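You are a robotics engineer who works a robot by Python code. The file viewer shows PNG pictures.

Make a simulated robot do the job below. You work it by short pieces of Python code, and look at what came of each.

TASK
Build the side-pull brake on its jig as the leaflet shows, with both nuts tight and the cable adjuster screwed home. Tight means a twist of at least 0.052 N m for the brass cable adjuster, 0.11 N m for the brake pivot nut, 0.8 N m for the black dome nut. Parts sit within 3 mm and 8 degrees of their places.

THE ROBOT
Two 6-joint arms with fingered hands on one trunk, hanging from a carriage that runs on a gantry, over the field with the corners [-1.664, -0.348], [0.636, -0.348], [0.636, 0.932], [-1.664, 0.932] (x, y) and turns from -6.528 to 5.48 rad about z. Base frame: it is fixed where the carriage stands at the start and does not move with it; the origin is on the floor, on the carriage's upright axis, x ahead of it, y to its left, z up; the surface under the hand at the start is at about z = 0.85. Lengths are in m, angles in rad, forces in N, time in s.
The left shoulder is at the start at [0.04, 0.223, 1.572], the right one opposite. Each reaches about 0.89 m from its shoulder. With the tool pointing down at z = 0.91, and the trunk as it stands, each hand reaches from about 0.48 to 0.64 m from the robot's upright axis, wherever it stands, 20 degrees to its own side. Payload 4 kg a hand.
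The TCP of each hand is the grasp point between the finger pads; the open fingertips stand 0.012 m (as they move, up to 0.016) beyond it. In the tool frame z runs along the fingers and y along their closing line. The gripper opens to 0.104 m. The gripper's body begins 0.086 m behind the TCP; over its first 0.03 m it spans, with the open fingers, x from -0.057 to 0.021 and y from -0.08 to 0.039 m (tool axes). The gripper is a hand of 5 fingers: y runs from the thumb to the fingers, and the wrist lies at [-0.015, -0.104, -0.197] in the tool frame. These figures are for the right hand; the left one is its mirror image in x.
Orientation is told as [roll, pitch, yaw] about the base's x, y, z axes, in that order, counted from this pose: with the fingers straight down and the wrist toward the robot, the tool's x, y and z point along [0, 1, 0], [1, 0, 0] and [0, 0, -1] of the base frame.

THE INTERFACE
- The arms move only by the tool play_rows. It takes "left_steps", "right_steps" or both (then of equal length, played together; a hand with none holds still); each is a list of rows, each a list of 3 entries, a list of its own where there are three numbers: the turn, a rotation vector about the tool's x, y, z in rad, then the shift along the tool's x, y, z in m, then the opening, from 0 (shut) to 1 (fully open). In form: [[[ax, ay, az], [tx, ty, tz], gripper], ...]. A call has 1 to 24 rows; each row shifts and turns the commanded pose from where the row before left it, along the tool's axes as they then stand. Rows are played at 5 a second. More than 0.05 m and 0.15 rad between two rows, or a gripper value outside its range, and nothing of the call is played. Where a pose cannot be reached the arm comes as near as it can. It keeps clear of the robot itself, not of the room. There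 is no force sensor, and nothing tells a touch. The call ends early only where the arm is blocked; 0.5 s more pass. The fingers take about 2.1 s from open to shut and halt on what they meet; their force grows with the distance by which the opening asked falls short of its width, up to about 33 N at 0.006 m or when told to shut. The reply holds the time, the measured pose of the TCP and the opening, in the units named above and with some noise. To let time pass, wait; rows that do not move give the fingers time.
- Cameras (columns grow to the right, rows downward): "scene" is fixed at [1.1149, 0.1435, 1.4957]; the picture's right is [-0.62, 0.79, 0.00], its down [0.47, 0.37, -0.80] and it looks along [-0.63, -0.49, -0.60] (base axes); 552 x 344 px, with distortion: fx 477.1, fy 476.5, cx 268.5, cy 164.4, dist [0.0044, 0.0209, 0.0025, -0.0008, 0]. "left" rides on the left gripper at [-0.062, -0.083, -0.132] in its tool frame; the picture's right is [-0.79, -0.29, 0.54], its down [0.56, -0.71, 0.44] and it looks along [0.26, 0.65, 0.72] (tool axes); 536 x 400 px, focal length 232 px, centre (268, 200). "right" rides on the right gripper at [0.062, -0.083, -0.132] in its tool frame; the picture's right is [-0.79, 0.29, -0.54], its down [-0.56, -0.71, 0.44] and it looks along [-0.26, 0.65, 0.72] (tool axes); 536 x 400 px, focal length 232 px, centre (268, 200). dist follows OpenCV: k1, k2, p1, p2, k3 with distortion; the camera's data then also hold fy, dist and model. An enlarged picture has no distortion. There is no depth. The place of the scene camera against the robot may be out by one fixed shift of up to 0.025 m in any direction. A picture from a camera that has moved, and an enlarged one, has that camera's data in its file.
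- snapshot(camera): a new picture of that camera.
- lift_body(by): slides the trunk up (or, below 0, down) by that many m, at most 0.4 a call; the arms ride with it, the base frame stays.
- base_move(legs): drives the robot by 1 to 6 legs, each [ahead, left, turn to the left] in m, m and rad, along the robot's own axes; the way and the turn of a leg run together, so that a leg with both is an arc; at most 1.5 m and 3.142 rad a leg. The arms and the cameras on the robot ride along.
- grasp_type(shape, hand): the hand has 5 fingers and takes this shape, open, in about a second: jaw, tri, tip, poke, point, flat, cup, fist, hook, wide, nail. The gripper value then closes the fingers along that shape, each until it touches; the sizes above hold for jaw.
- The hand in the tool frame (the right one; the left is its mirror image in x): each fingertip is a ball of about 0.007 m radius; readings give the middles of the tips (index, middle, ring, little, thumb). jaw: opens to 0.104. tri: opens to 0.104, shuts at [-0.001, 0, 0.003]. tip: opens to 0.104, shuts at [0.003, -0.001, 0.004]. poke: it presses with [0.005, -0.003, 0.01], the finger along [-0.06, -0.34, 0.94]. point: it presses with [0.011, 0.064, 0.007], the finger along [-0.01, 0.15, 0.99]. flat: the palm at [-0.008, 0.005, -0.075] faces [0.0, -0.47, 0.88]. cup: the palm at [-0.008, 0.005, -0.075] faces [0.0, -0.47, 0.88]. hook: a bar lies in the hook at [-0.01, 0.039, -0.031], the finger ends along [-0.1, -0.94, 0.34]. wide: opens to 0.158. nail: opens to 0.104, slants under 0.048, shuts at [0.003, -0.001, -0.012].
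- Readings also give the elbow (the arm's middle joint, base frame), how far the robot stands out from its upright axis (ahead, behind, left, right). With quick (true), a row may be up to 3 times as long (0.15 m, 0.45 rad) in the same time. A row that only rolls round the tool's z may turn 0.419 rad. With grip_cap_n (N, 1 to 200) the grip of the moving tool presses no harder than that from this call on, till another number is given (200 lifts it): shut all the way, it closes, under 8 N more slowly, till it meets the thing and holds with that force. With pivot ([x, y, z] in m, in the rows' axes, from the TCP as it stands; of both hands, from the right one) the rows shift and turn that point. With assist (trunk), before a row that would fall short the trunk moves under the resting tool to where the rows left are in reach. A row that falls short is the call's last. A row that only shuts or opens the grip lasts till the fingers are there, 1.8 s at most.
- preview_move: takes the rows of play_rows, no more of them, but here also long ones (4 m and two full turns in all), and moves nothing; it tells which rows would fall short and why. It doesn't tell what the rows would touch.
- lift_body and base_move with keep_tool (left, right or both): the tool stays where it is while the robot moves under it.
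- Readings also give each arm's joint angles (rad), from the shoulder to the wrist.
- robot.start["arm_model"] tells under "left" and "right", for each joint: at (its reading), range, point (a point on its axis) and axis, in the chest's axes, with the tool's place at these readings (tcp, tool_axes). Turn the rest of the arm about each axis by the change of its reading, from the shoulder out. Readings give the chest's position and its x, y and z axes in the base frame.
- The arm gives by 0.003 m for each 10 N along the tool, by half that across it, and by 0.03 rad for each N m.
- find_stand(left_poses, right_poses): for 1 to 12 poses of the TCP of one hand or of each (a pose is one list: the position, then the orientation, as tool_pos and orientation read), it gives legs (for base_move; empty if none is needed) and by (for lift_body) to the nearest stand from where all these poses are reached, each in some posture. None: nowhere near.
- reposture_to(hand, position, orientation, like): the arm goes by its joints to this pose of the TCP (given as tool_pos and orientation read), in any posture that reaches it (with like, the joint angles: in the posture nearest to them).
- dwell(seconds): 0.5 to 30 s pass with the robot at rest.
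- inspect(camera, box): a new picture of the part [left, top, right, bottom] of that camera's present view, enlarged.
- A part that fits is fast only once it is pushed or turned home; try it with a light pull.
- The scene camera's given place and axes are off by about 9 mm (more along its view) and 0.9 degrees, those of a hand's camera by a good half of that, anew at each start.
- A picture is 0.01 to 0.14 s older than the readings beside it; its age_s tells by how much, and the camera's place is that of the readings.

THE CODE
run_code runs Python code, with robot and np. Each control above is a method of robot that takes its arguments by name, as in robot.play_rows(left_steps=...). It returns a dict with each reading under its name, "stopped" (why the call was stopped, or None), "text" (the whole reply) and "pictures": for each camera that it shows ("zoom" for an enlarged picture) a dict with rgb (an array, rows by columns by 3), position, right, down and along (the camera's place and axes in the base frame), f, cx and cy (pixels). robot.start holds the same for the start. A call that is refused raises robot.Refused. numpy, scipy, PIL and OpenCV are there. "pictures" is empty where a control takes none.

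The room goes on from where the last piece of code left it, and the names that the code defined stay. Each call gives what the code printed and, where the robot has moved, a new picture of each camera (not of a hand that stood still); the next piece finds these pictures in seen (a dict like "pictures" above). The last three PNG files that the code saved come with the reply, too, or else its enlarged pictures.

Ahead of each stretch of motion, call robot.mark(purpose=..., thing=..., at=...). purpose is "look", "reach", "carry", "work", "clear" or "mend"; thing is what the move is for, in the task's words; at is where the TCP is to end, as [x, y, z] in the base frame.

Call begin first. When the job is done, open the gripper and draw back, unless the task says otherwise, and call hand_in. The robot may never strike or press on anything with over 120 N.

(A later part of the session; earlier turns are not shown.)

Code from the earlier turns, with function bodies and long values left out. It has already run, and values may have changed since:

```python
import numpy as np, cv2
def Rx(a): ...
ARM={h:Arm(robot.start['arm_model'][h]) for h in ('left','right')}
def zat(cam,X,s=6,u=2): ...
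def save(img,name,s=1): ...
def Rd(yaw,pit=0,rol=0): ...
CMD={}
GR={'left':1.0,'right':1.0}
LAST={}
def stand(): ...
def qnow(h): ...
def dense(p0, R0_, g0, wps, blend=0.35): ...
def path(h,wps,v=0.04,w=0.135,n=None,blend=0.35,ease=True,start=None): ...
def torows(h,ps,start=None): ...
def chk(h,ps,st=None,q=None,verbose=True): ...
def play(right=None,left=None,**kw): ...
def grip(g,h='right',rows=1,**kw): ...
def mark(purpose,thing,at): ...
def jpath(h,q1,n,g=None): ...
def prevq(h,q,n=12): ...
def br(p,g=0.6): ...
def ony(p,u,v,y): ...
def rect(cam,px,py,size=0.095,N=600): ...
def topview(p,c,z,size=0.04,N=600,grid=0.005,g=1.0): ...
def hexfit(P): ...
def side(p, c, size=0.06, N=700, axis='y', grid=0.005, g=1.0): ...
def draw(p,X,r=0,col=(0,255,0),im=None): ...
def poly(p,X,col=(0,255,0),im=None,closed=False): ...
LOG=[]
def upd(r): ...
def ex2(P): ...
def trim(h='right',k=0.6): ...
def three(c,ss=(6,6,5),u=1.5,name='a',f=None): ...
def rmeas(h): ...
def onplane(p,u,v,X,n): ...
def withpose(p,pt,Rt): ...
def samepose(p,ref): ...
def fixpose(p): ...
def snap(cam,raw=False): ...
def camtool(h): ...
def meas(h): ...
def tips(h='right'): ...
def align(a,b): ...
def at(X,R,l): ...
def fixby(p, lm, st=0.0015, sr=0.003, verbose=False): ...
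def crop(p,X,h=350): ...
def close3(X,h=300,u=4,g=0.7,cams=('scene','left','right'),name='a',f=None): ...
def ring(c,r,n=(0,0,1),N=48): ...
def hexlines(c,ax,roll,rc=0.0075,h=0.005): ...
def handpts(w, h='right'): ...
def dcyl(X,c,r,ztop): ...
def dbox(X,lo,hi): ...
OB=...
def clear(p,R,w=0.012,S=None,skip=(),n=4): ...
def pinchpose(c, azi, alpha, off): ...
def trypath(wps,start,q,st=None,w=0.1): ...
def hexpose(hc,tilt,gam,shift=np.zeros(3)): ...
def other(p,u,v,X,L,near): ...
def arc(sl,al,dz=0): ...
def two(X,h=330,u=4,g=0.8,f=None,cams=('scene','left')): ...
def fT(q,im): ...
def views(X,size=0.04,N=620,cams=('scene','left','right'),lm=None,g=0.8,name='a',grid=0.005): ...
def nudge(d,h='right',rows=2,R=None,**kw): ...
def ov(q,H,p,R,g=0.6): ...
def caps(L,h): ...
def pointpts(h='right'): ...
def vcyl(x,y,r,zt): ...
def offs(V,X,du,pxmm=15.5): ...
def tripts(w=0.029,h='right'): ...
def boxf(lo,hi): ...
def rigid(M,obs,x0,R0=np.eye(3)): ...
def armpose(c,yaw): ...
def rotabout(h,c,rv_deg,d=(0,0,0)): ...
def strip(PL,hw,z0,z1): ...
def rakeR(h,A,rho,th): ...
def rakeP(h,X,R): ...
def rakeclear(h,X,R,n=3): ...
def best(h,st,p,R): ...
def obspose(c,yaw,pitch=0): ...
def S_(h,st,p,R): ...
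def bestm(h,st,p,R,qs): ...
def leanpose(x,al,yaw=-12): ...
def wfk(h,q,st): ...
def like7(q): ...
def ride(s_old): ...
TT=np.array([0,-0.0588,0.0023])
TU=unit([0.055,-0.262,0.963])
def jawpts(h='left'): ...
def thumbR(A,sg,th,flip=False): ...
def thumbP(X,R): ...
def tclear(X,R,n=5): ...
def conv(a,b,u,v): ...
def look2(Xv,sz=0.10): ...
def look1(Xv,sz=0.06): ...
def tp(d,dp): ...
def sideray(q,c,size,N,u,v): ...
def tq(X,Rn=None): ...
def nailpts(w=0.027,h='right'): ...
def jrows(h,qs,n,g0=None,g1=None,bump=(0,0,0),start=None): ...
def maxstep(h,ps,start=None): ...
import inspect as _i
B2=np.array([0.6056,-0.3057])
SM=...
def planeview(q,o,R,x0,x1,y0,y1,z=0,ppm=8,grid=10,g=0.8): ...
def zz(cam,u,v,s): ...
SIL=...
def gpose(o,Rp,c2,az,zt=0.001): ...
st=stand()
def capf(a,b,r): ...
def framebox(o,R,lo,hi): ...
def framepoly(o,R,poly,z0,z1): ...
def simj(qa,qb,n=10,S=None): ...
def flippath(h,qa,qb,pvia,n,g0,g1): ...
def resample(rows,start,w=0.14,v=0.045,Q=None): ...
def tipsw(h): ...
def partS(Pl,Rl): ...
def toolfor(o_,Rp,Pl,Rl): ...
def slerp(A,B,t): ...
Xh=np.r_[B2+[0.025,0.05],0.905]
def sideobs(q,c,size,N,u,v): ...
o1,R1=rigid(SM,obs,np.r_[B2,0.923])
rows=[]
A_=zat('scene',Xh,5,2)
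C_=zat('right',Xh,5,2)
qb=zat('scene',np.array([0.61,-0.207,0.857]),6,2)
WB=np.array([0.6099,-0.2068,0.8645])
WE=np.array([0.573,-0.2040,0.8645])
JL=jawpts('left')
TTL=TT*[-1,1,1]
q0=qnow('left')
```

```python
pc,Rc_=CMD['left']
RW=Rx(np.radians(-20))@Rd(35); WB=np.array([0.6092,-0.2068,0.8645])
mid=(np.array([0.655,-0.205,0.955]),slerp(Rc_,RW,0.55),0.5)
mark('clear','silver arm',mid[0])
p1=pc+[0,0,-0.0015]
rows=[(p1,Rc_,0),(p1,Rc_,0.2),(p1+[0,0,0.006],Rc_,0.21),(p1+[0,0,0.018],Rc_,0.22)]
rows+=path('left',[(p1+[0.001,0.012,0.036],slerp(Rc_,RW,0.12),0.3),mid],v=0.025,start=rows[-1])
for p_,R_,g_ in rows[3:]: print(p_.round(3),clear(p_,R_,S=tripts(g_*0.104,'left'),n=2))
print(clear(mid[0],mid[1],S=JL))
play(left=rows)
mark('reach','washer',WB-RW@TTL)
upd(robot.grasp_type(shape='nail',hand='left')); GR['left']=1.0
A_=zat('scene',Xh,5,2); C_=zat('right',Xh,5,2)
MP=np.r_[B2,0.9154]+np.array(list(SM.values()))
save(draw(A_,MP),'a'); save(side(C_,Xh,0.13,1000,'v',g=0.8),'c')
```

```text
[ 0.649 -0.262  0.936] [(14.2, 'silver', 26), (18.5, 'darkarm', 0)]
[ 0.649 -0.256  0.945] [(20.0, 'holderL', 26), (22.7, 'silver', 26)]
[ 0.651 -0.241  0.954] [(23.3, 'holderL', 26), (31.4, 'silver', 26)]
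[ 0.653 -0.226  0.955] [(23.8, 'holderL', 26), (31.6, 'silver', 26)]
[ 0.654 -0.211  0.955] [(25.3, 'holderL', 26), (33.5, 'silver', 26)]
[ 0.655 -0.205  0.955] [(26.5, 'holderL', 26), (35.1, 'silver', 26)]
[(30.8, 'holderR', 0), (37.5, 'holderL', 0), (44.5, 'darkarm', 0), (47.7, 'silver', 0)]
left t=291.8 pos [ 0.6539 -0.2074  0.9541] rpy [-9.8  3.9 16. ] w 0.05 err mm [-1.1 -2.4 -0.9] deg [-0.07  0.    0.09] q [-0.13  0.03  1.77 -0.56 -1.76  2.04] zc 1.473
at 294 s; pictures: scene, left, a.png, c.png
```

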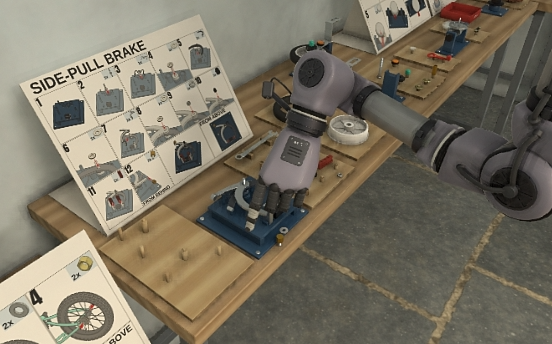

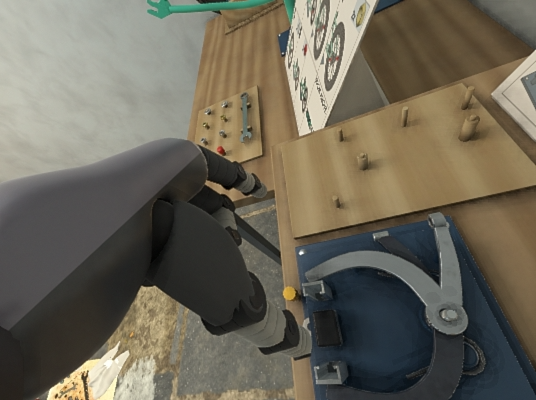

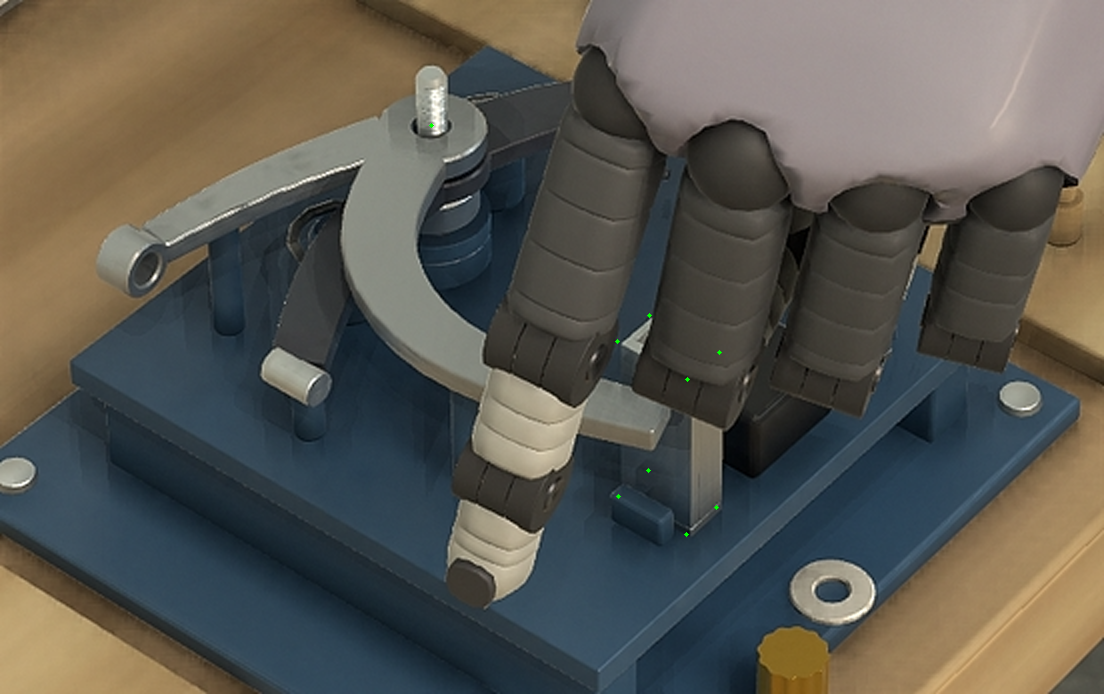

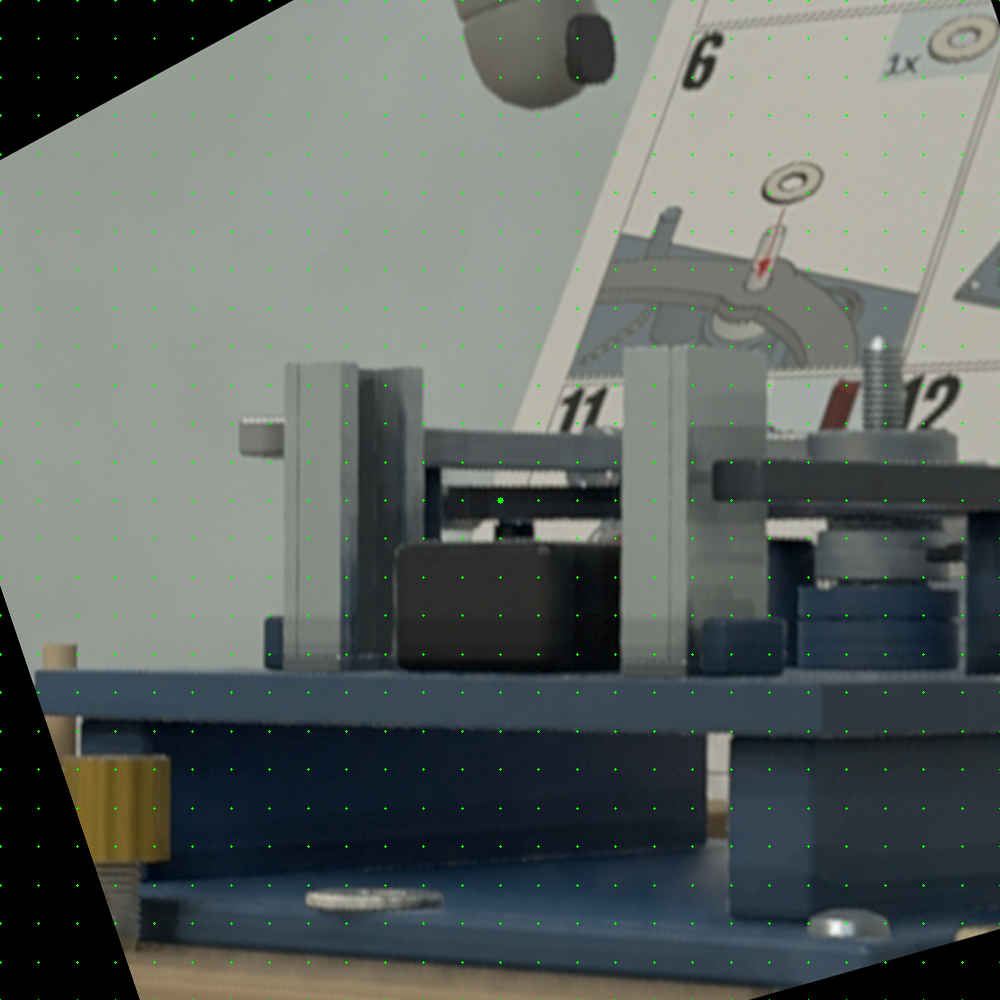

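```python
print(LAST['left_fingertips'])
TTL=np.array(LAST['left_fingertips'][4])
def tp_(X,R_=None): R_=RW if R_ is None else R_; return np.asarray(X)-R_@TTL
Rm=slerp(CMD['left'][1],RW,0.8)
wps=[(tp_(WB+[-0.003,0.010,0.062],Rm),Rm,1.0),(tp_(WB+[0,0.012,0.028]),RW,1.0),(tp_(WB+[0,0.0045,0.008]),RW,1.0)]
ps=path('left',wps,v=0.02); chk('left',ps)
for p_,R_,g_ in ps: print(p_.round(3),clear(p_,R_,S=JL,n=2))
play(left=ps)
T_=tipsw('left')[4]; print(T_)
V=views(WB)
```

```text
[[-0.0109, 0.0572, 0.0031], [0.0099, -0.0029, -0.0446], [0.0265, -0.0065, -0.0555], [0.042, -0.009, -0.0626], [-0.0002, -0.0586, 0.0015]]
left rows 7 maxerr 0.0000 margin 0.20 maxdq 0.13 min|q6| 1.53 qend [-0.23  0.03  1.58 -0.47 -1.53  2.54]
[ 0.655 -0.198  0.948] [(26.1, 'holderR', 0), (32.5, 'holderL', 0)]
[ 0.656 -0.184  0.934] [(20.9, 'holderR', 0), (25.1, 'holderL', 0)]
[ 0.656 -0.17   0.92 ] [(23.2, 'holderL', 0), (23.3, 'holderR', 0)]
[ 0.657 -0.165  0.901] [(20.1, 'block', 0), (23.4, 'holderL', 0)]
[ 0.657 -0.164  0.882] [(10.2, 'plate', 0), (18.1, 'block', 0)]
[ 0.657 -0.168  0.868] [(3.5, 'plate', 0), (13.3, 'base', 0)]
[ 0.657 -0.17   0.862] [(2.8, 'plate', 0), (7.7, 'base', 0)]
left t=298.2 pos [ 0.6569 -0.1699  0.8609] rpy [-16.6  11.3  33.1] w 0.0941 err mm [-0.1  0.1 -1.5] deg [ 0.03  0.01 -0.27] q [-0.23  0.02  1.58 -0.47 -1.52  2.54] zc 1.473
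[ 0.6093 -0.2023  0.8715]
at 302 s; pictures: scene, left, a.png
```

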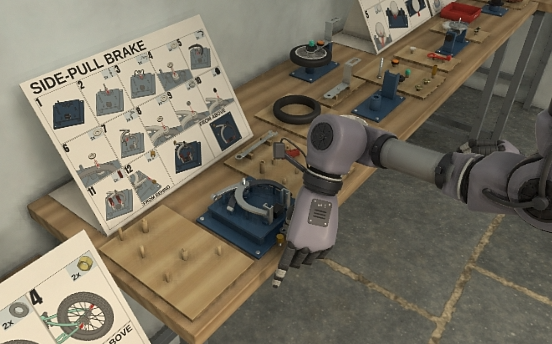

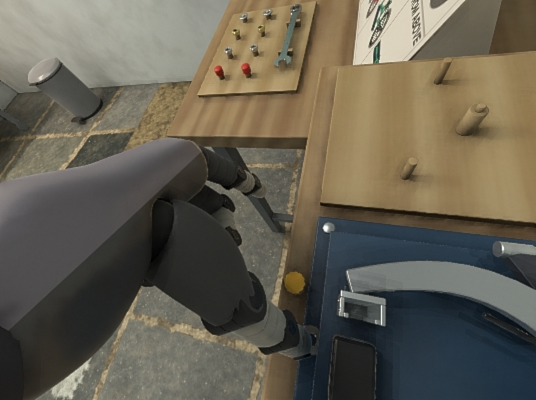

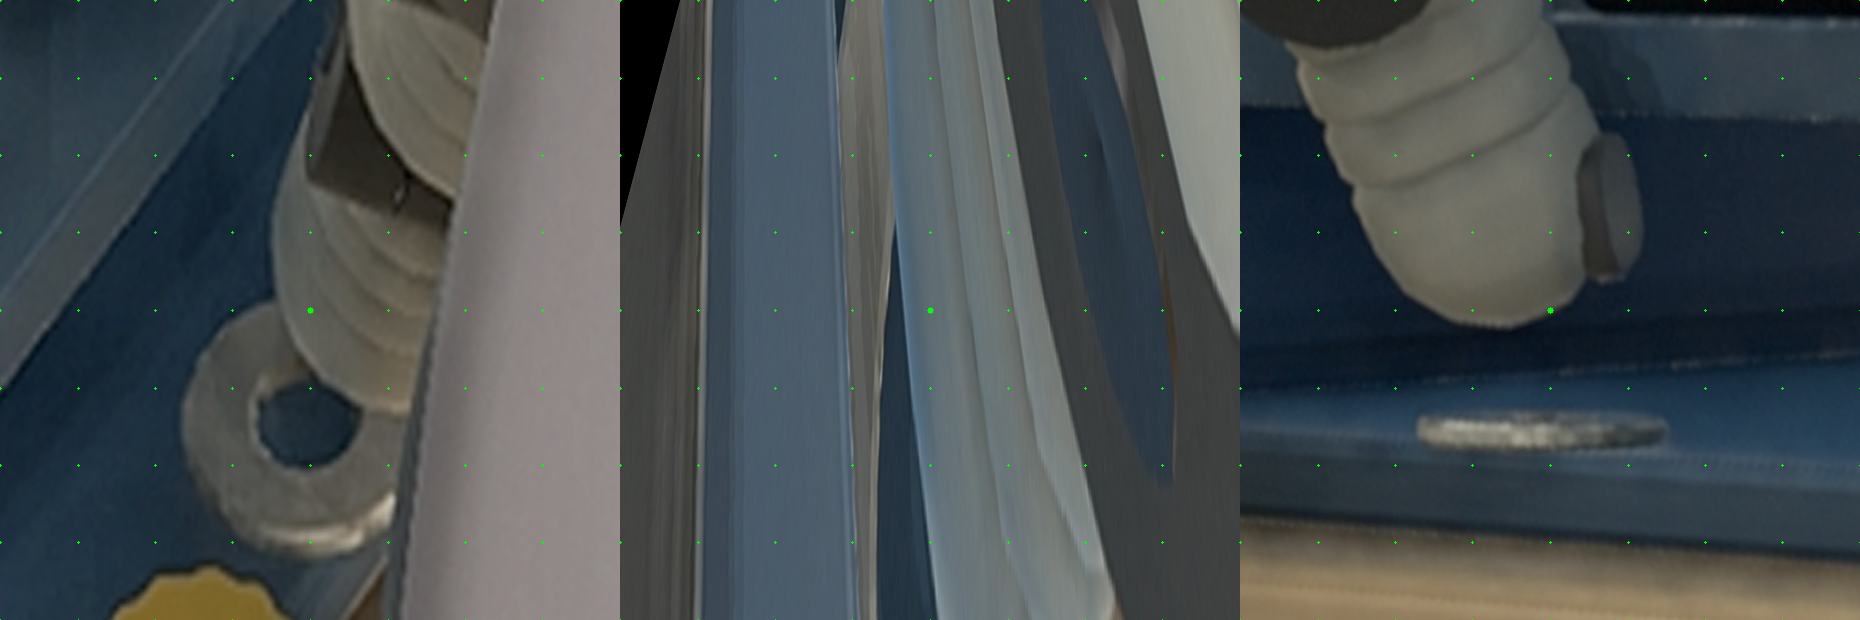

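```python
pc,Rc_=CMD['left']
play(left=[(pc+np.array(d)*0.001,Rc_,1.0) for d in [(0.7,-2.8,-2.5),(1,-4.3,-5),(1,-4.5,-7)]])
print(tipsw('left')[4],LAST['left_fingertips'][4])
V=views(WB,cams=('scene','right'))
```

```text
left t=304.5 pos [ 0.6588 -0.1766  0.855 ] rpy [-16.5  11.3  33.1] w 0.0941 err mm [ 0.7 -2.1 -0.4] deg [ 0.04  0.04 -0.29] q [-0.21  0.03  1.54 -0.46 -1.5   2.55] zc 1.473
[ 0.6111 -0.2089  0.8655] [-0.0008, -0.0586, 0.0012]
at 307 s; pictures: scene, left, a.png
```

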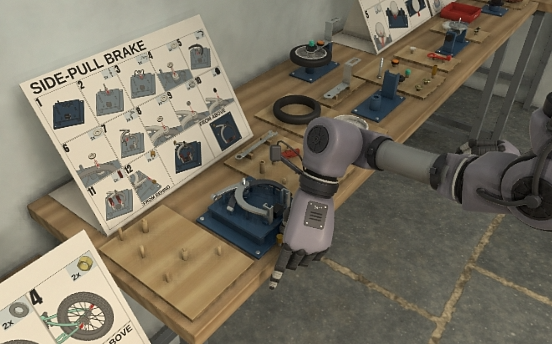

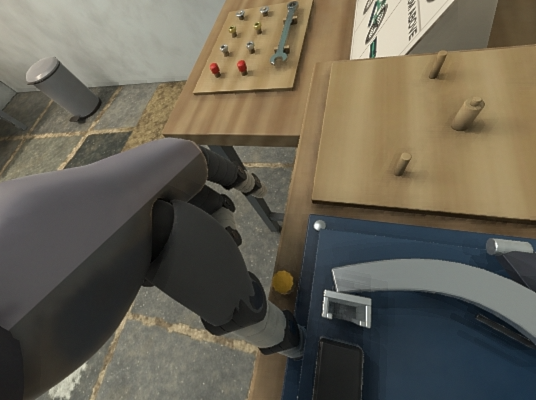

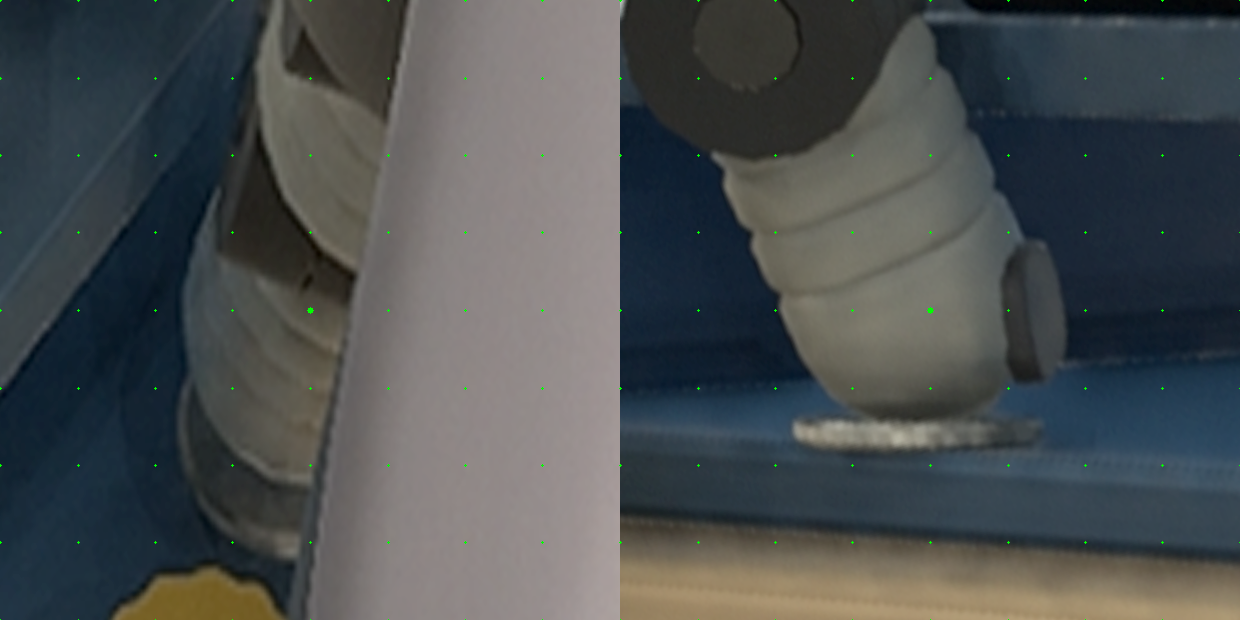

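```python
pc,Rc_=CMD['left']
mark('work','washer',pc+[-0.035,0.001,0])
play(left=[(pc+np.array([-d,d*0.02,-0.4])*0.001,Rc_,1.0) for d in (1.5,5,10,15,20)])
print(tipsw('left')[4],LAST['left_fingertips'][4])
X=WB+[-0.018,0.001,0]
V=views(X,cams=('scene','right'))
```

```text
left t=309.1 pos [ 0.6381 -0.176   0.8538] rpy [-16.5  11.4  33.1] w 0.0941 err mm [ 0.  -1.8 -1.2] deg [ 0.04  0.12 -0.26] q [-0.2  -0.02  1.53 -0.52 -1.51  2.55] zc 1.4731
[ 0.5905 -0.2084  0.8644] [-0.0008, -0.0586, 0.0012]
at 312 s; pictures: scene, left, a.png
```

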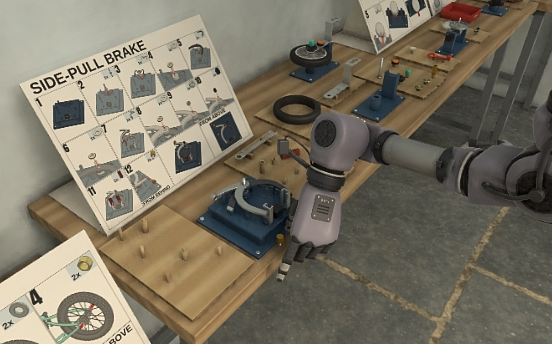

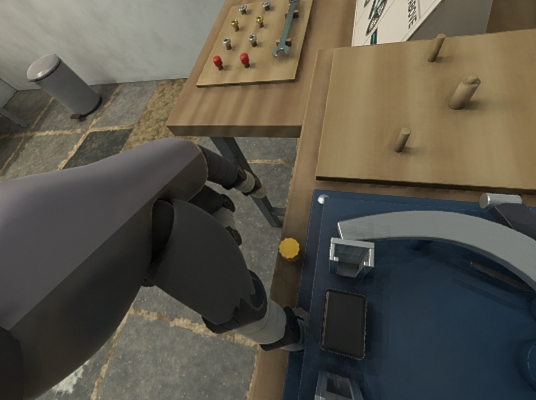

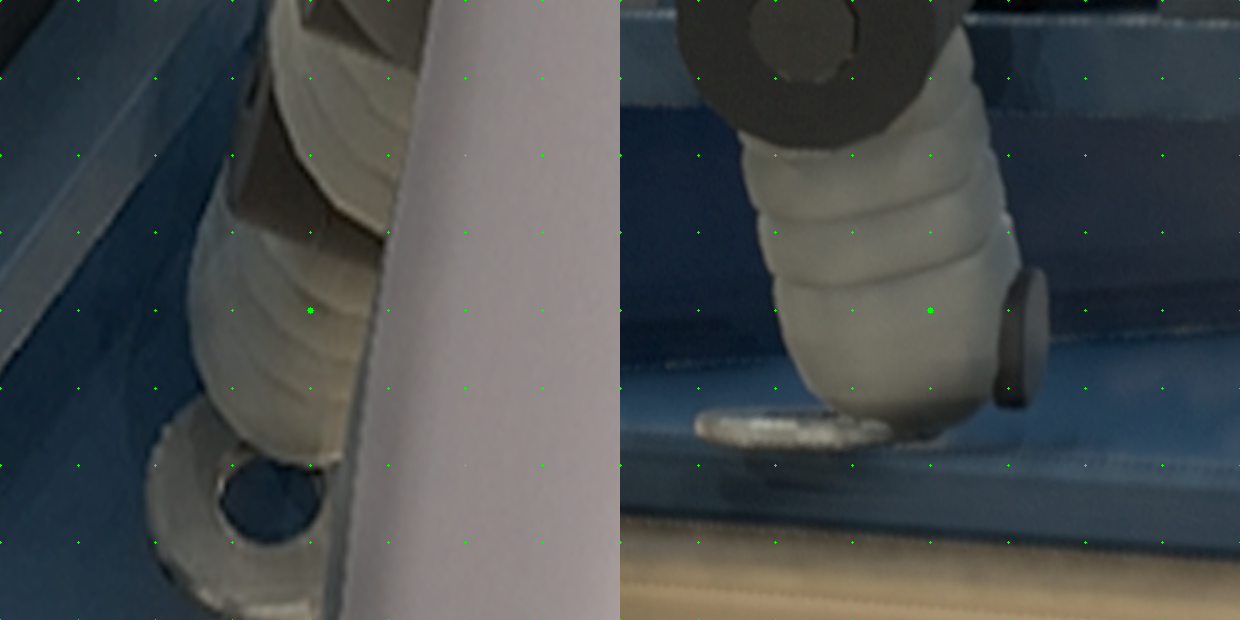

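```python
pc,Rc_=CMD['left']
play(left=[(pc+np.array([-d,-d*0.13,-0.3])*0.001,Rc_,1.0) for d in (1.5,4,6.5,9)])
print(tipsw('left')[4],LAST['left_fingertips'][4])
X=WB+[-0.022,0.002,0]
V=views(X,cams=('scene','right'))
```

```text
left t=314.8 pos [ 0.6301 -0.1774  0.8544] rpy [-16.6  11.3  33.1] w 0.0903 err mm [ 1.  -2.1 -0.3] deg [ 0.03  0.03 -0.24] q [-0.19 -0.04  1.52 -0.54 -1.51  2.55] zc 1.473
[ 0.585  -0.2081  0.8643] [-0.0007, -0.0554, 0.0013]
at 317 s; pictures: scene, left, a.png
```

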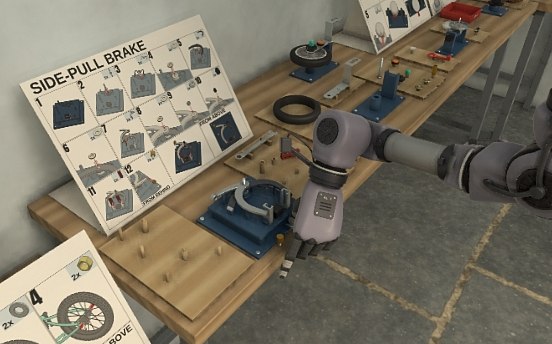

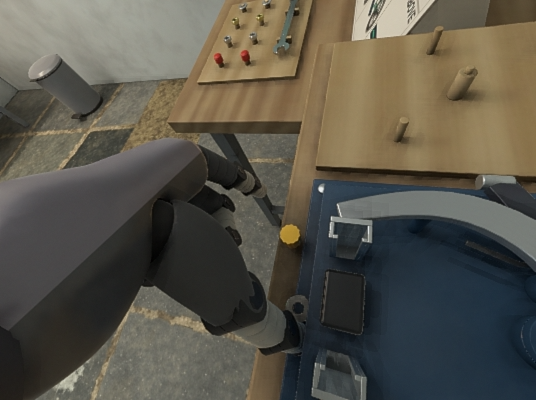

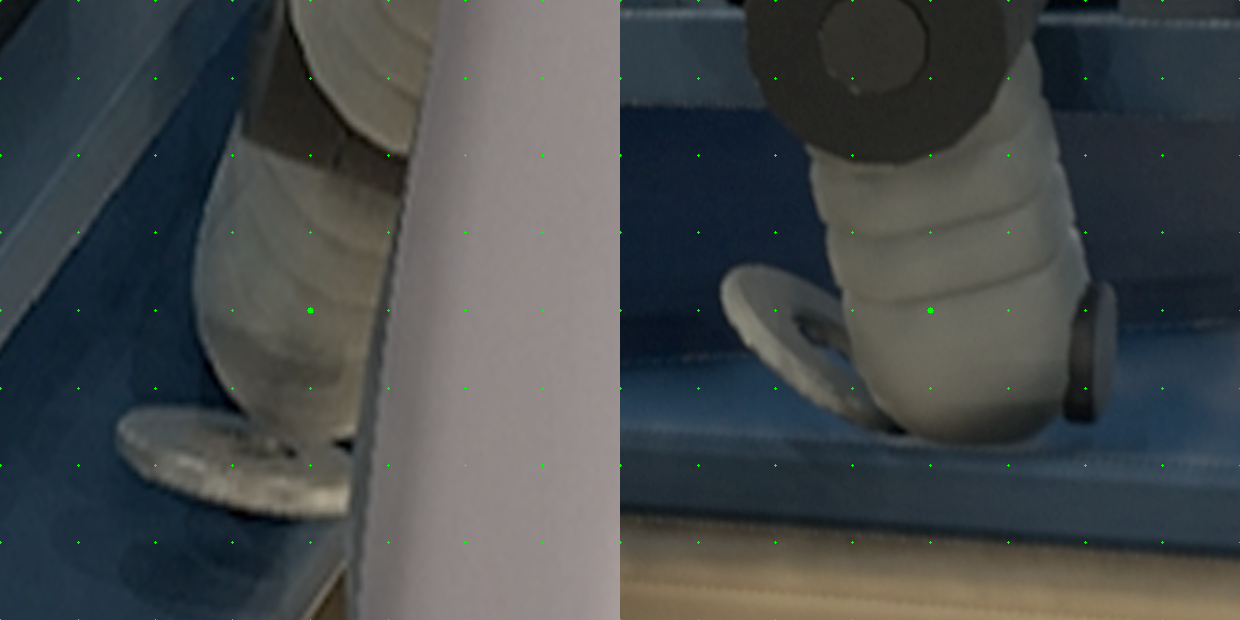

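```python
pc,Rc_=CMD['left']
mark('mend','washer',pc+[0.002,0,0.008])
play(left=[(pc+np.array(d)*0.001,Rc_,1.0) for d in ((0.5,0,0.7),(1,0,1.4),(1.4,0,2.1),(1.7,0,2.9),(2,0.3,4),(2,0.8,6),(2,1.5,8))])
print(tipsw('left')[4],LAST['left_fingertips'][4])
V=views(X,cams=('scene','right'))
save(topview(V[0],X,0.8575,0.05,700),'b')
```

```text
left t=319.7 pos [ 0.6322 -0.1744  0.8611] rpy [-16.6  11.3  33.1] w 0.0951 err mm [ 1.1 -0.6 -1.6] deg [ 0.    0.04 -0.28] q [-0.2  -0.04  1.56 -0.53 -1.53  2.54] zc 1.473
[ 0.5838 -0.207   0.8713] [-0.0005, -0.0592, 0.0016]
at 322 s; pictures: scene, left, a.png, b.png
```

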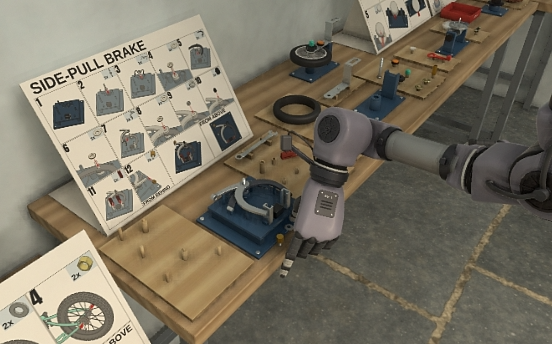

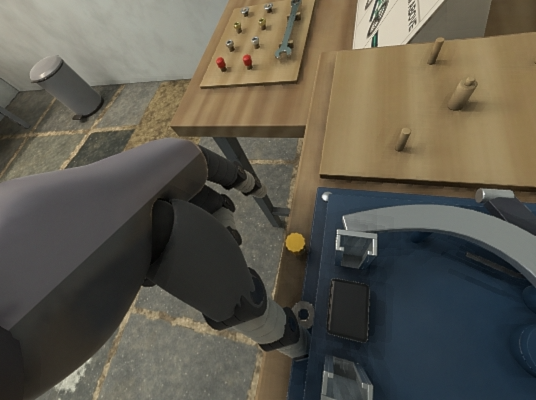

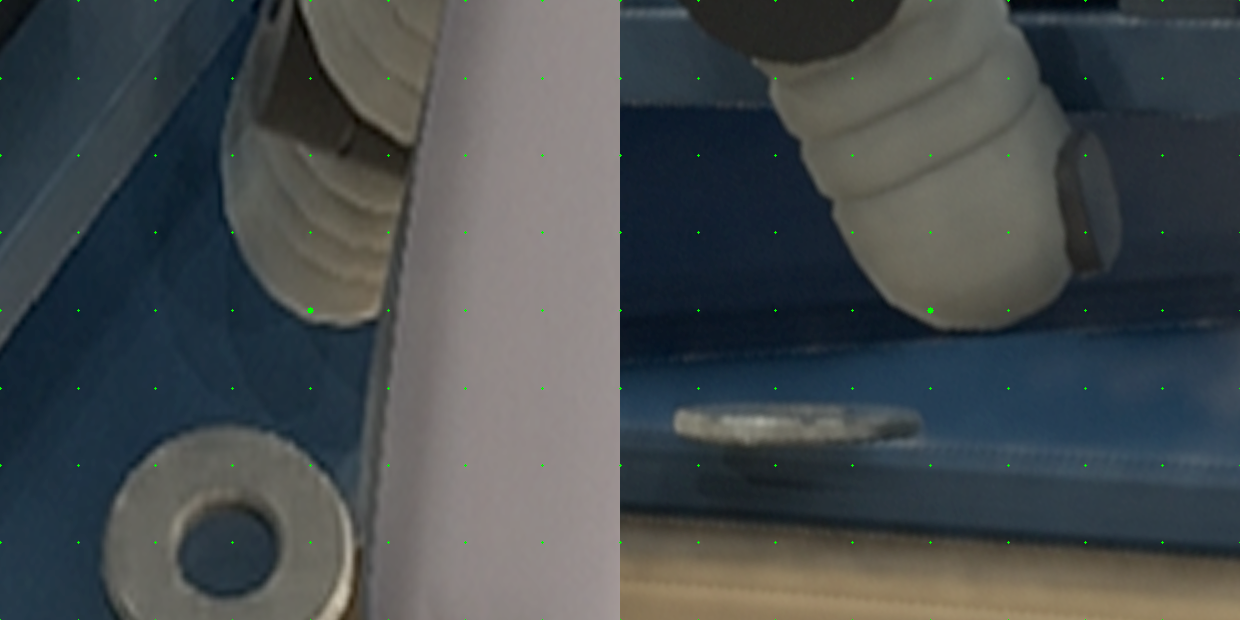

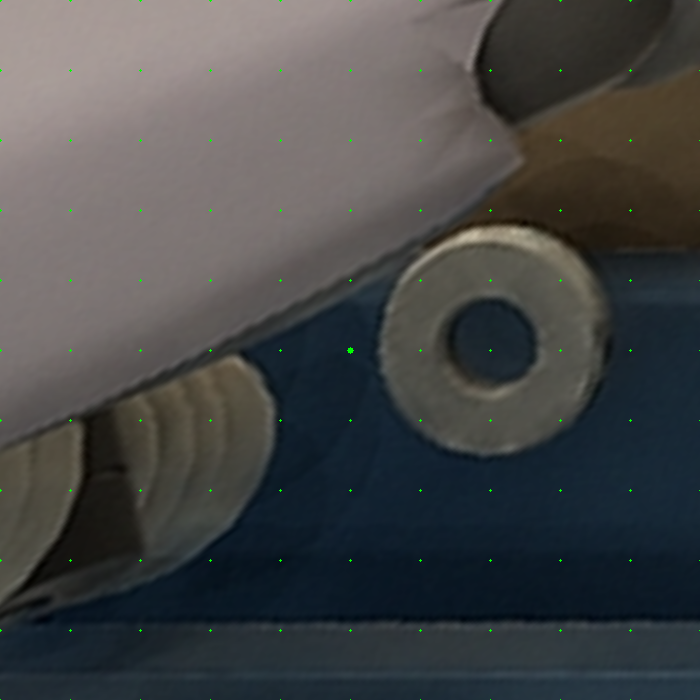

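```python
pc,Rc_=CMD['left']
mark('work','washer',pc+[0.0135,0.001,-0.0065])
play(left=[(pc+np.array(d)*0.001,Rc_,1.0) for d in ((5,0.5,0),(11,0.8,-1),(13.3,0.8,-3.5),(13.5,0.8,-6.3))])
print(tipsw('left')[4],LAST['left_fingertips'][4])
X=np.array([0.5972,-0.2046,0.8645])
V=views(X,cams=('scene','right'))
```

```text
left t=324.1 pos [ 0.646  -0.174   0.8557] rpy [-16.6  11.3  33.1] w 0.0951 err mm [ 1.4 -1.  -0.7] deg [ 0.03  0.02 -0.28] q [-0.21 -0.    1.54 -0.5  -1.51  2.55] zc 1.473
[ 0.5977 -0.2067  0.8659] [-0.0005, -0.0592, 0.0016]
at 327 s; pictures: scene, left, a.png
```

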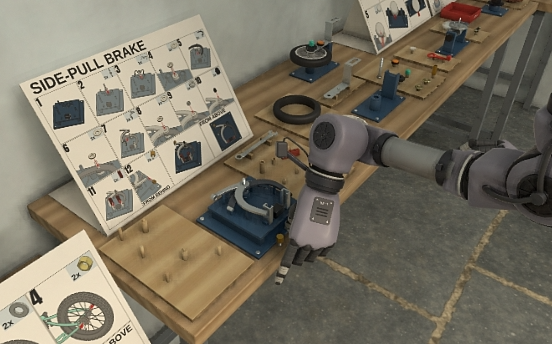

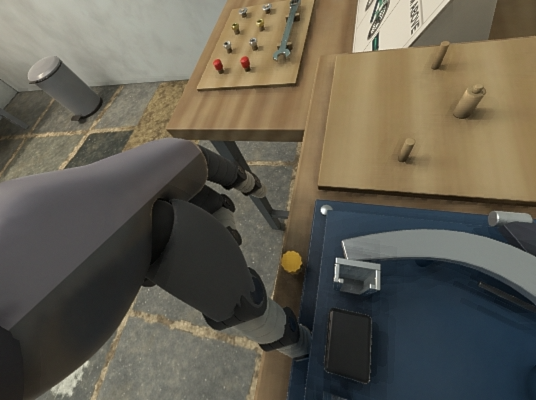

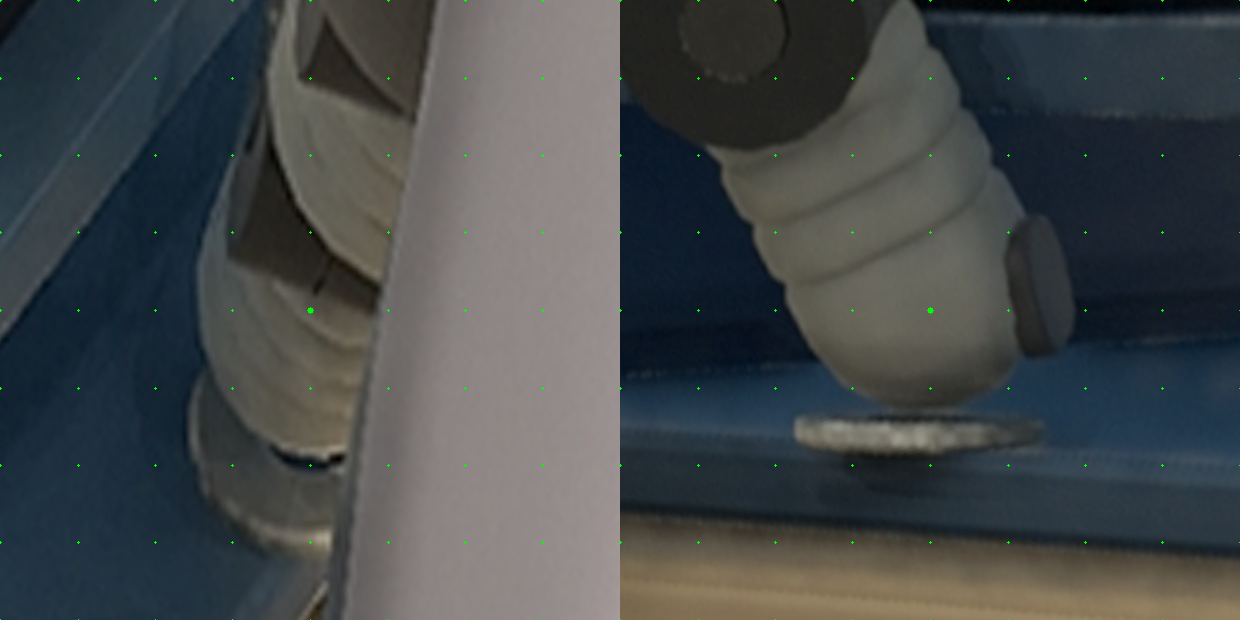

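```python
pc,Rc_=CMD['left']
mark('work','washer',pc+[-0.016,0,-0.002])
play(left=[(pc+np.array(d)*0.001,Rc_,1.0) for d in ((0,0,-1.7),(0,0,-1.7),(-2,-0.1,-1.7),(-5,-0.4,-1.6),(-8,-0.7,-1.5))])
print(tipsw('left')[4],LAST['left_fingertips'][4])
V=views(X-[0.005,0,0],cams=('scene','right'))
```

```text
left t=328.7 pos [ 0.6377 -0.1747  0.8554] rpy [-16.6  11.4  33. ] w 0.0951 err mm [ 1.1 -1.   0.5] deg [-0.01  0.04 -0.3 ] q [-0.2  -0.02  1.53 -0.52 -1.51  2.55] zc 1.4731
[ 0.5893 -0.2076  0.8652] [-0.0006, -0.0592, 0.0022]
at 331 s; pictures: scene, left, a.png
```

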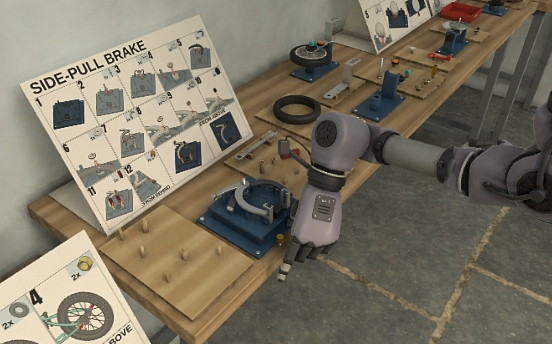

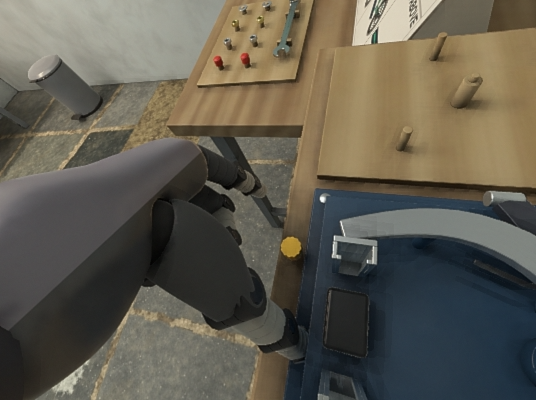

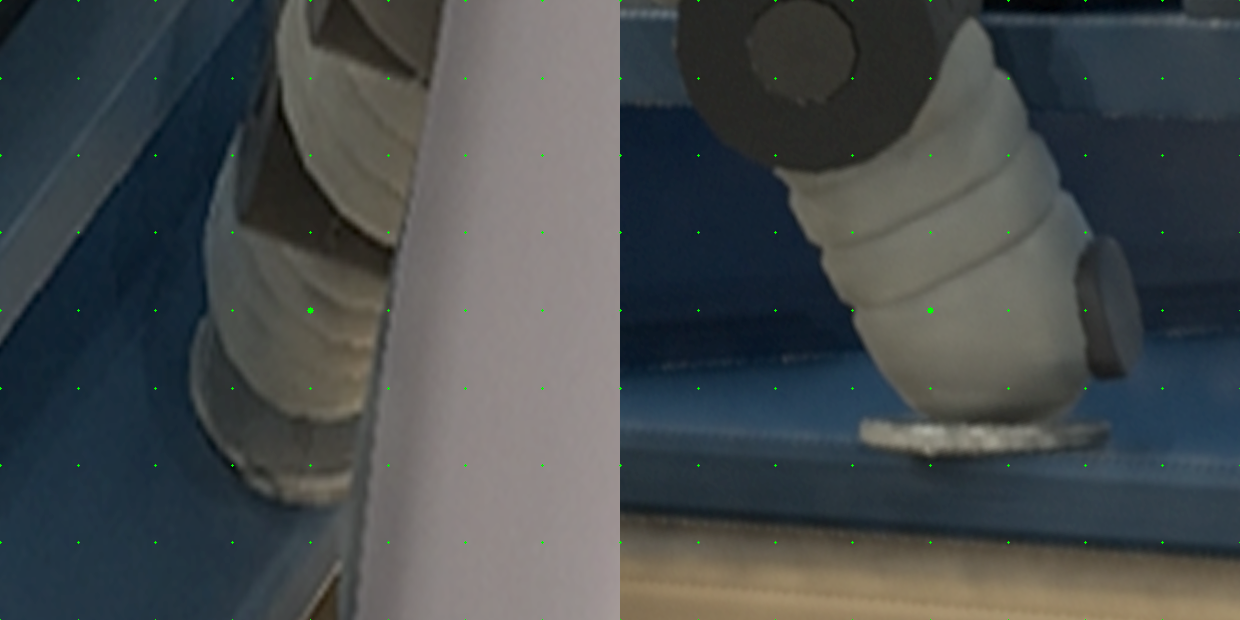

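```python
pc,Rc_=CMD['left']
play(left=[(pc+np.array(d)*0.001,Rc_,1.0) for d in ((-2,0.3,0),(-5,0.7,0),(-8,1.1,0),(-10,1.3,0))])
print(tipsw('left')[4],LAST['left_fingertips'][4])
X=np.array([0.579,-0.2046,0.8645])
V=views(X,cams=('scene','right'))
```

```text
left t=332.1 pos [ 0.628  -0.1733  0.8538] rpy [-16.5  11.3  33.1] w 0.0957 err mm [ 1.4 -0.9 -1.1] deg [ 0.08  0.05 -0.23] q [-0.2  -0.05  1.53 -0.54 -1.51  2.55] zc 1.473
[ 0.5793 -0.2074  0.8639] [-0.0013, -0.0602, 0.0022]
at 334 s; pictures: scene, left, a.png
```

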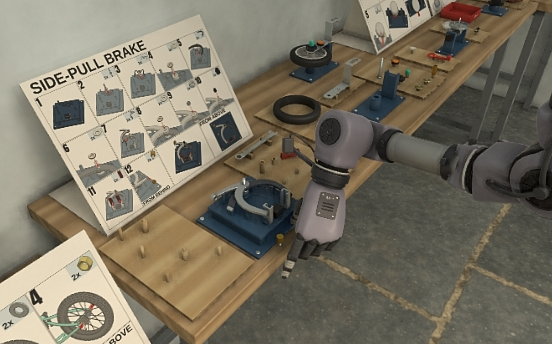

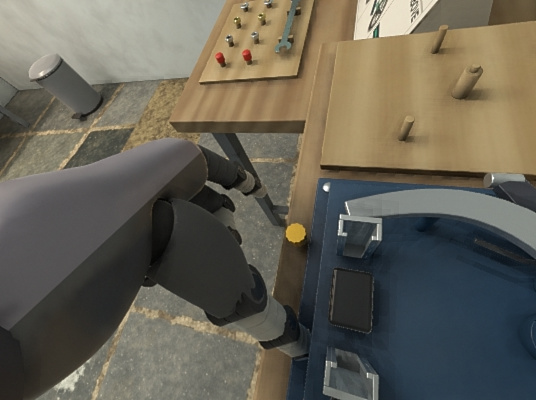

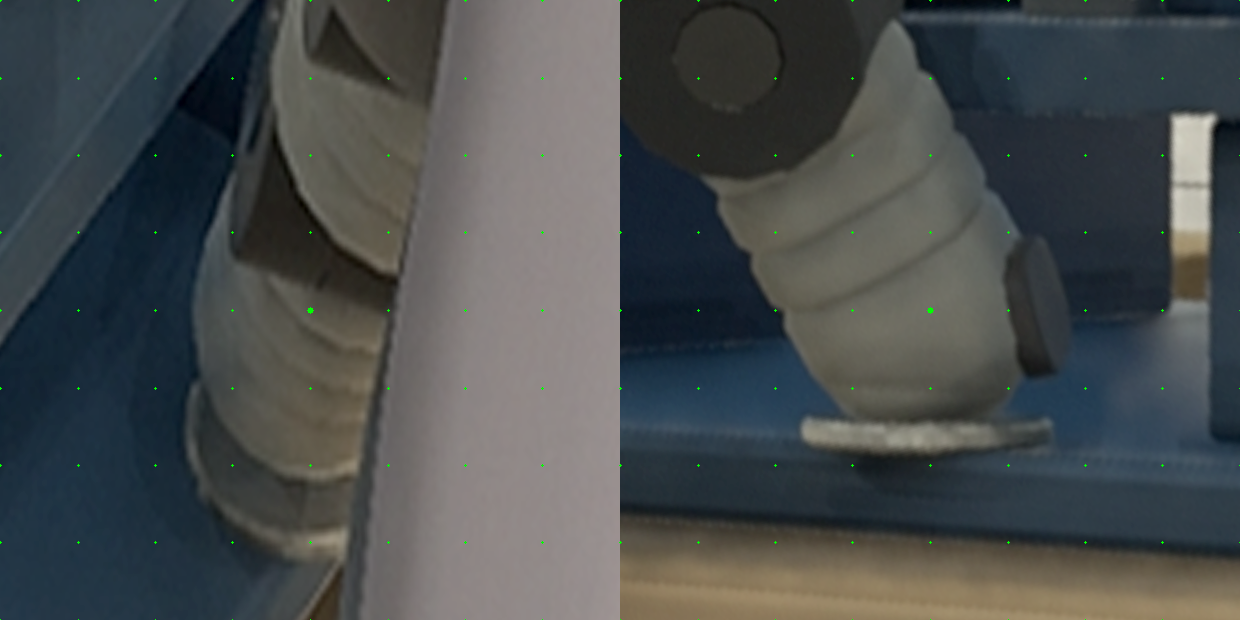

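```python
pc,Rc_=CMD['left']; RP=Rd(14.6); WBn=np.array([0.5792,-0.2046,0.857])
pp=np.array([0.5792,-0.2030,0.8523])
rows=[(pc+[0,0.0003,0.003],Rc_,1.0),(pc+[0,0.002,0.009],Rc_,1.0)]
rows+=path('left',[(pc+[-0.006,0.004,0.028],slerp(Rc_,RP,0.15),0.8),(np.array([0.600,-0.180,0.896]),slerp(Rc_,RP,0.6),0.4),(pp+[0.003,0.011,0.036],RP,0.19),(pp+[0,0.006,0.018],RP,0.19),(pp+[0,0.002,0.004],RP,0.19)],v=0.011,start=rows[-1])
chk('left',rows)
gl=1.0
for p_,R_,g_ in rows:
    gl=max(g_,gl-0.095); w_=gl*0.104
    print(p_.round(3),round(g_,2),round(gl,2),clear(p_,R_,S=nailpts(w_,'left') if w_<0.048 else handpts(w_,'left'),n=3))
```

```text
left rows 13 maxerr 0.0000 margin 0.03 maxdq 0.09 min|q6| 1.52 qend [ 0.01 -0.13  1.28 -0.7  -1.63  2.12]
[ 0.627 -0.172  0.858] 1.0 1.0 [(1.9, 'plate', 17), (3.0, 'base', 15), (8.3, 'rails', 15)]
[ 0.627 -0.17   0.864] 1.0 1.0 [(1.8, 'plate', 15), (9.0, 'base', 15), (9.5, 'rails', 15)]
[ 0.625 -0.17   0.869] 0.95 0.95 [(3.3, 'plate', 15), (11.6, 'rails', 15), (12.1, 'holderR', 15)]
[ 0.622 -0.169  0.879] 0.84 0.85 [(8.1, 'plate', 15), (15.9, 'rails', 15), (16.5, 'holderR', 15)]
[ 0.615 -0.171  0.886] 0.7 0.76 [(11.2, 'plate', 15), (17.4, 'rails', 15), (18.4, 'holderR', 15)]
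[ 0.607 -0.176  0.891] 0.54 0.66 [(12.5, 'plate', 15), (17.5, 'adj', 0), (17.5, 'darkarm', 17)]
[ 0.599 -0.181  0.894] 0.39 0.57 [(12.4, 'plate', 15), (13.1, 'adj', 0), (16.5, 'darkarm', 17)]
[ 0.59  -0.187  0.892] 0.28 0.47 [(8.9, 'plate', 15), (12.5, 'adj', 0), (13.7, 'rails', 15)]
[ 0.582 -0.192  0.887] 0.2 0.38 [(13.7, 'plate', 14), (15.6, 'darkarm', 14), (18.3, 'rails', 14)]
[ 0.58  -0.195  0.877] 0.19 0.28 [(5.4, 'plate', 15), (10.3, 'rails', 15), (16.0, 'stopR', 14)]
[ 0.579 -0.198  0.867] 0.19 0.19 [(-0.9, 'plate', 16), (4.1, 'rails', 16), (13.1, 'stopR', 14)]
[ 0.579 -0.2    0.859] 0.19 0.19 [(-2.9, 'plate', 16), (1.6, 'rails', 16), (8.4, 'base', 0)]
[ 0.579 -0.201  0.856] 0.19 0.19 [(-2.3, 'plate', 17), (0.8, 'rails', 16), (5.3, 'base', 0)]
at 334 s; pictures: none, as the robot has not moved
```

```python
play(left=[(pc+np.array(d)*0.001,Rc_,1.0) for d in ((-2,0,0.1),(-5,0.1,0.2),(-8,0.1,0.3))])
X=np.array([0.5713,-0.2046,0.8645])
V=views(X,cams=('scene','right'))
```

```text
left t=335.1 pos [ 0.6212 -0.1734  0.8558] rpy [-16.6  11.3  33.1] w 0.0982 err mm [ 2.6 -1.1  0.7] deg [ 0.06 -0.   -0.27] q [-0.19 -0.07  1.52 -0.56 -1.51  2.55] zc 1.473
at 335 s; pictures: scene, left, a.png
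```

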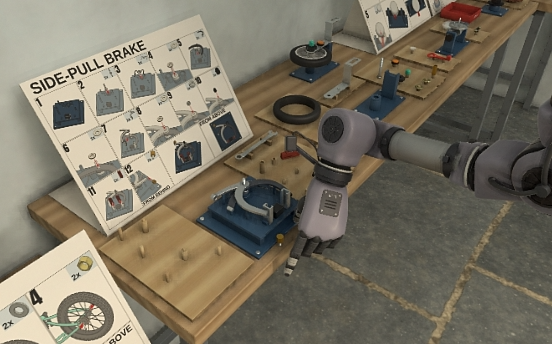

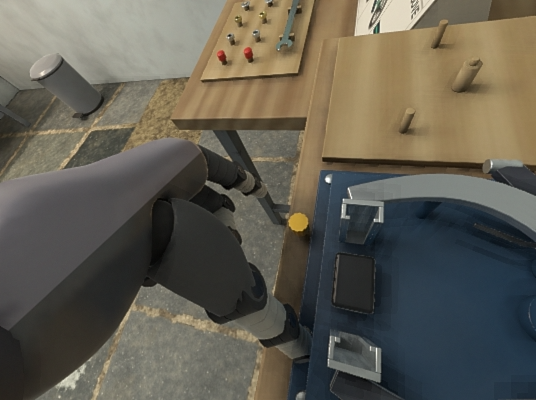

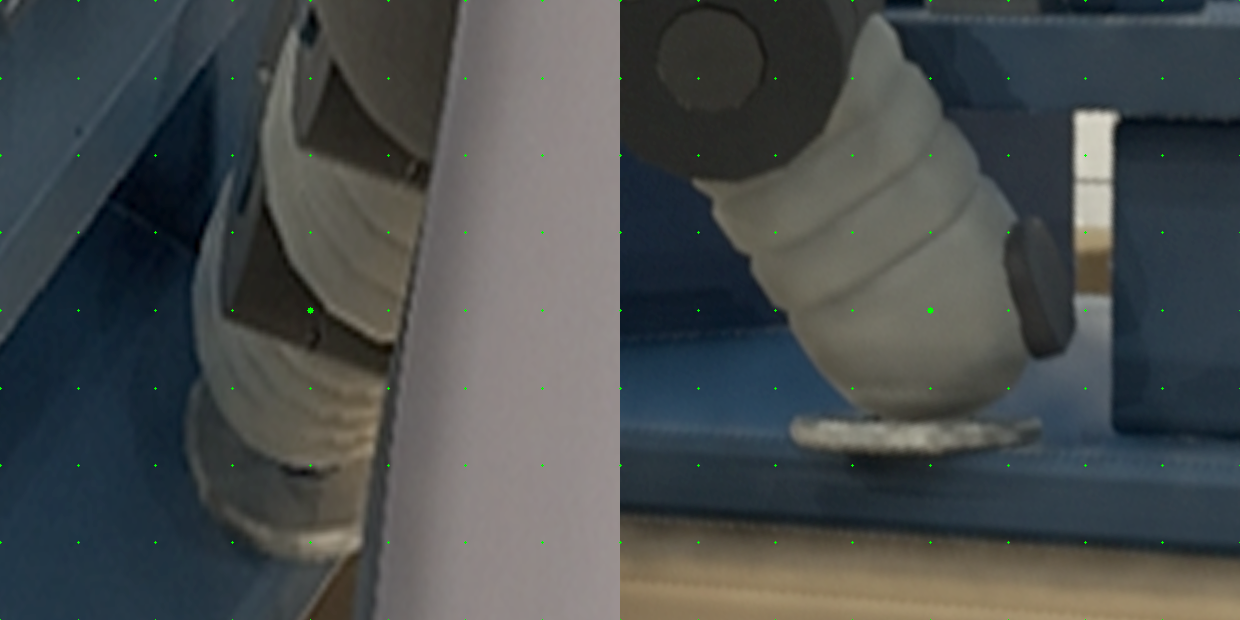

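```python
pc,Rc_=CMD['left']; WBn=np.array([0.572,-0.2042,0.857])
pp=np.array([0.5716,-0.2022,0.8523])
rows=[(pc+[0,0.0003,0.003],Rc_,1.0),(pc+[0,0.002,0.009],Rc_,1.0)]
rows+=path('left',[(pc+[-0.006,0.004,0.028],slerp(Rc_,RP,0.15),0.8),(np.array([0.593,-0.180,0.894]),slerp(Rc_,RP,0.6),0.4),(pp+[0.002,0.011,0.034],RP,0.19),(pp+[0,0.006,0.018],RP,0.19),(pp+[0,0.002,0.004],RP,0.19)],v=0.011,start=rows[-1])
chk('left',rows)
gl=1.0
for p_,R_,g_ in rows[-6:]:
    w_=g_*0.104
    print(p_.round(3),round(g_,2),clear(p_,R_,S=nailpts(w_,'left'),n=3))
r=robot.preview_move(left_steps=torows('left',rows+[(pp+[-0.002,-0.003,-0.002],RP,0.19)])); print(r['text'][:700])
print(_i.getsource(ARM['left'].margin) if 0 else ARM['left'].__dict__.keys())
```

```text
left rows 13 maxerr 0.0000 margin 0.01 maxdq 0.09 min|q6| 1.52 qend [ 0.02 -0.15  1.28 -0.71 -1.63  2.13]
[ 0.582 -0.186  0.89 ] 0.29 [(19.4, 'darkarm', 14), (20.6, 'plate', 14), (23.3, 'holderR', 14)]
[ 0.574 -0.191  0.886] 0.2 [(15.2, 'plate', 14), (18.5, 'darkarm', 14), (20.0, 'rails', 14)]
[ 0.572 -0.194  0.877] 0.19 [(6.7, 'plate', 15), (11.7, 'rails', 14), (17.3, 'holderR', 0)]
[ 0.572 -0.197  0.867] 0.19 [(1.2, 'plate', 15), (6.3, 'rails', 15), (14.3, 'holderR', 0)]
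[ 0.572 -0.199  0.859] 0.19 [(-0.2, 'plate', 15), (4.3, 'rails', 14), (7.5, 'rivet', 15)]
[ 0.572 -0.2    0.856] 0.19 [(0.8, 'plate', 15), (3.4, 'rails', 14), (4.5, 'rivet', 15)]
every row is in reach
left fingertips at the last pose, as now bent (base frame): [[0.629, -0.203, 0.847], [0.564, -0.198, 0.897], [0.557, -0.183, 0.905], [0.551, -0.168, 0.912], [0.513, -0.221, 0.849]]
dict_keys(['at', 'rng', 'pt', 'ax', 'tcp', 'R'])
at 335 s; pictures: scene
```

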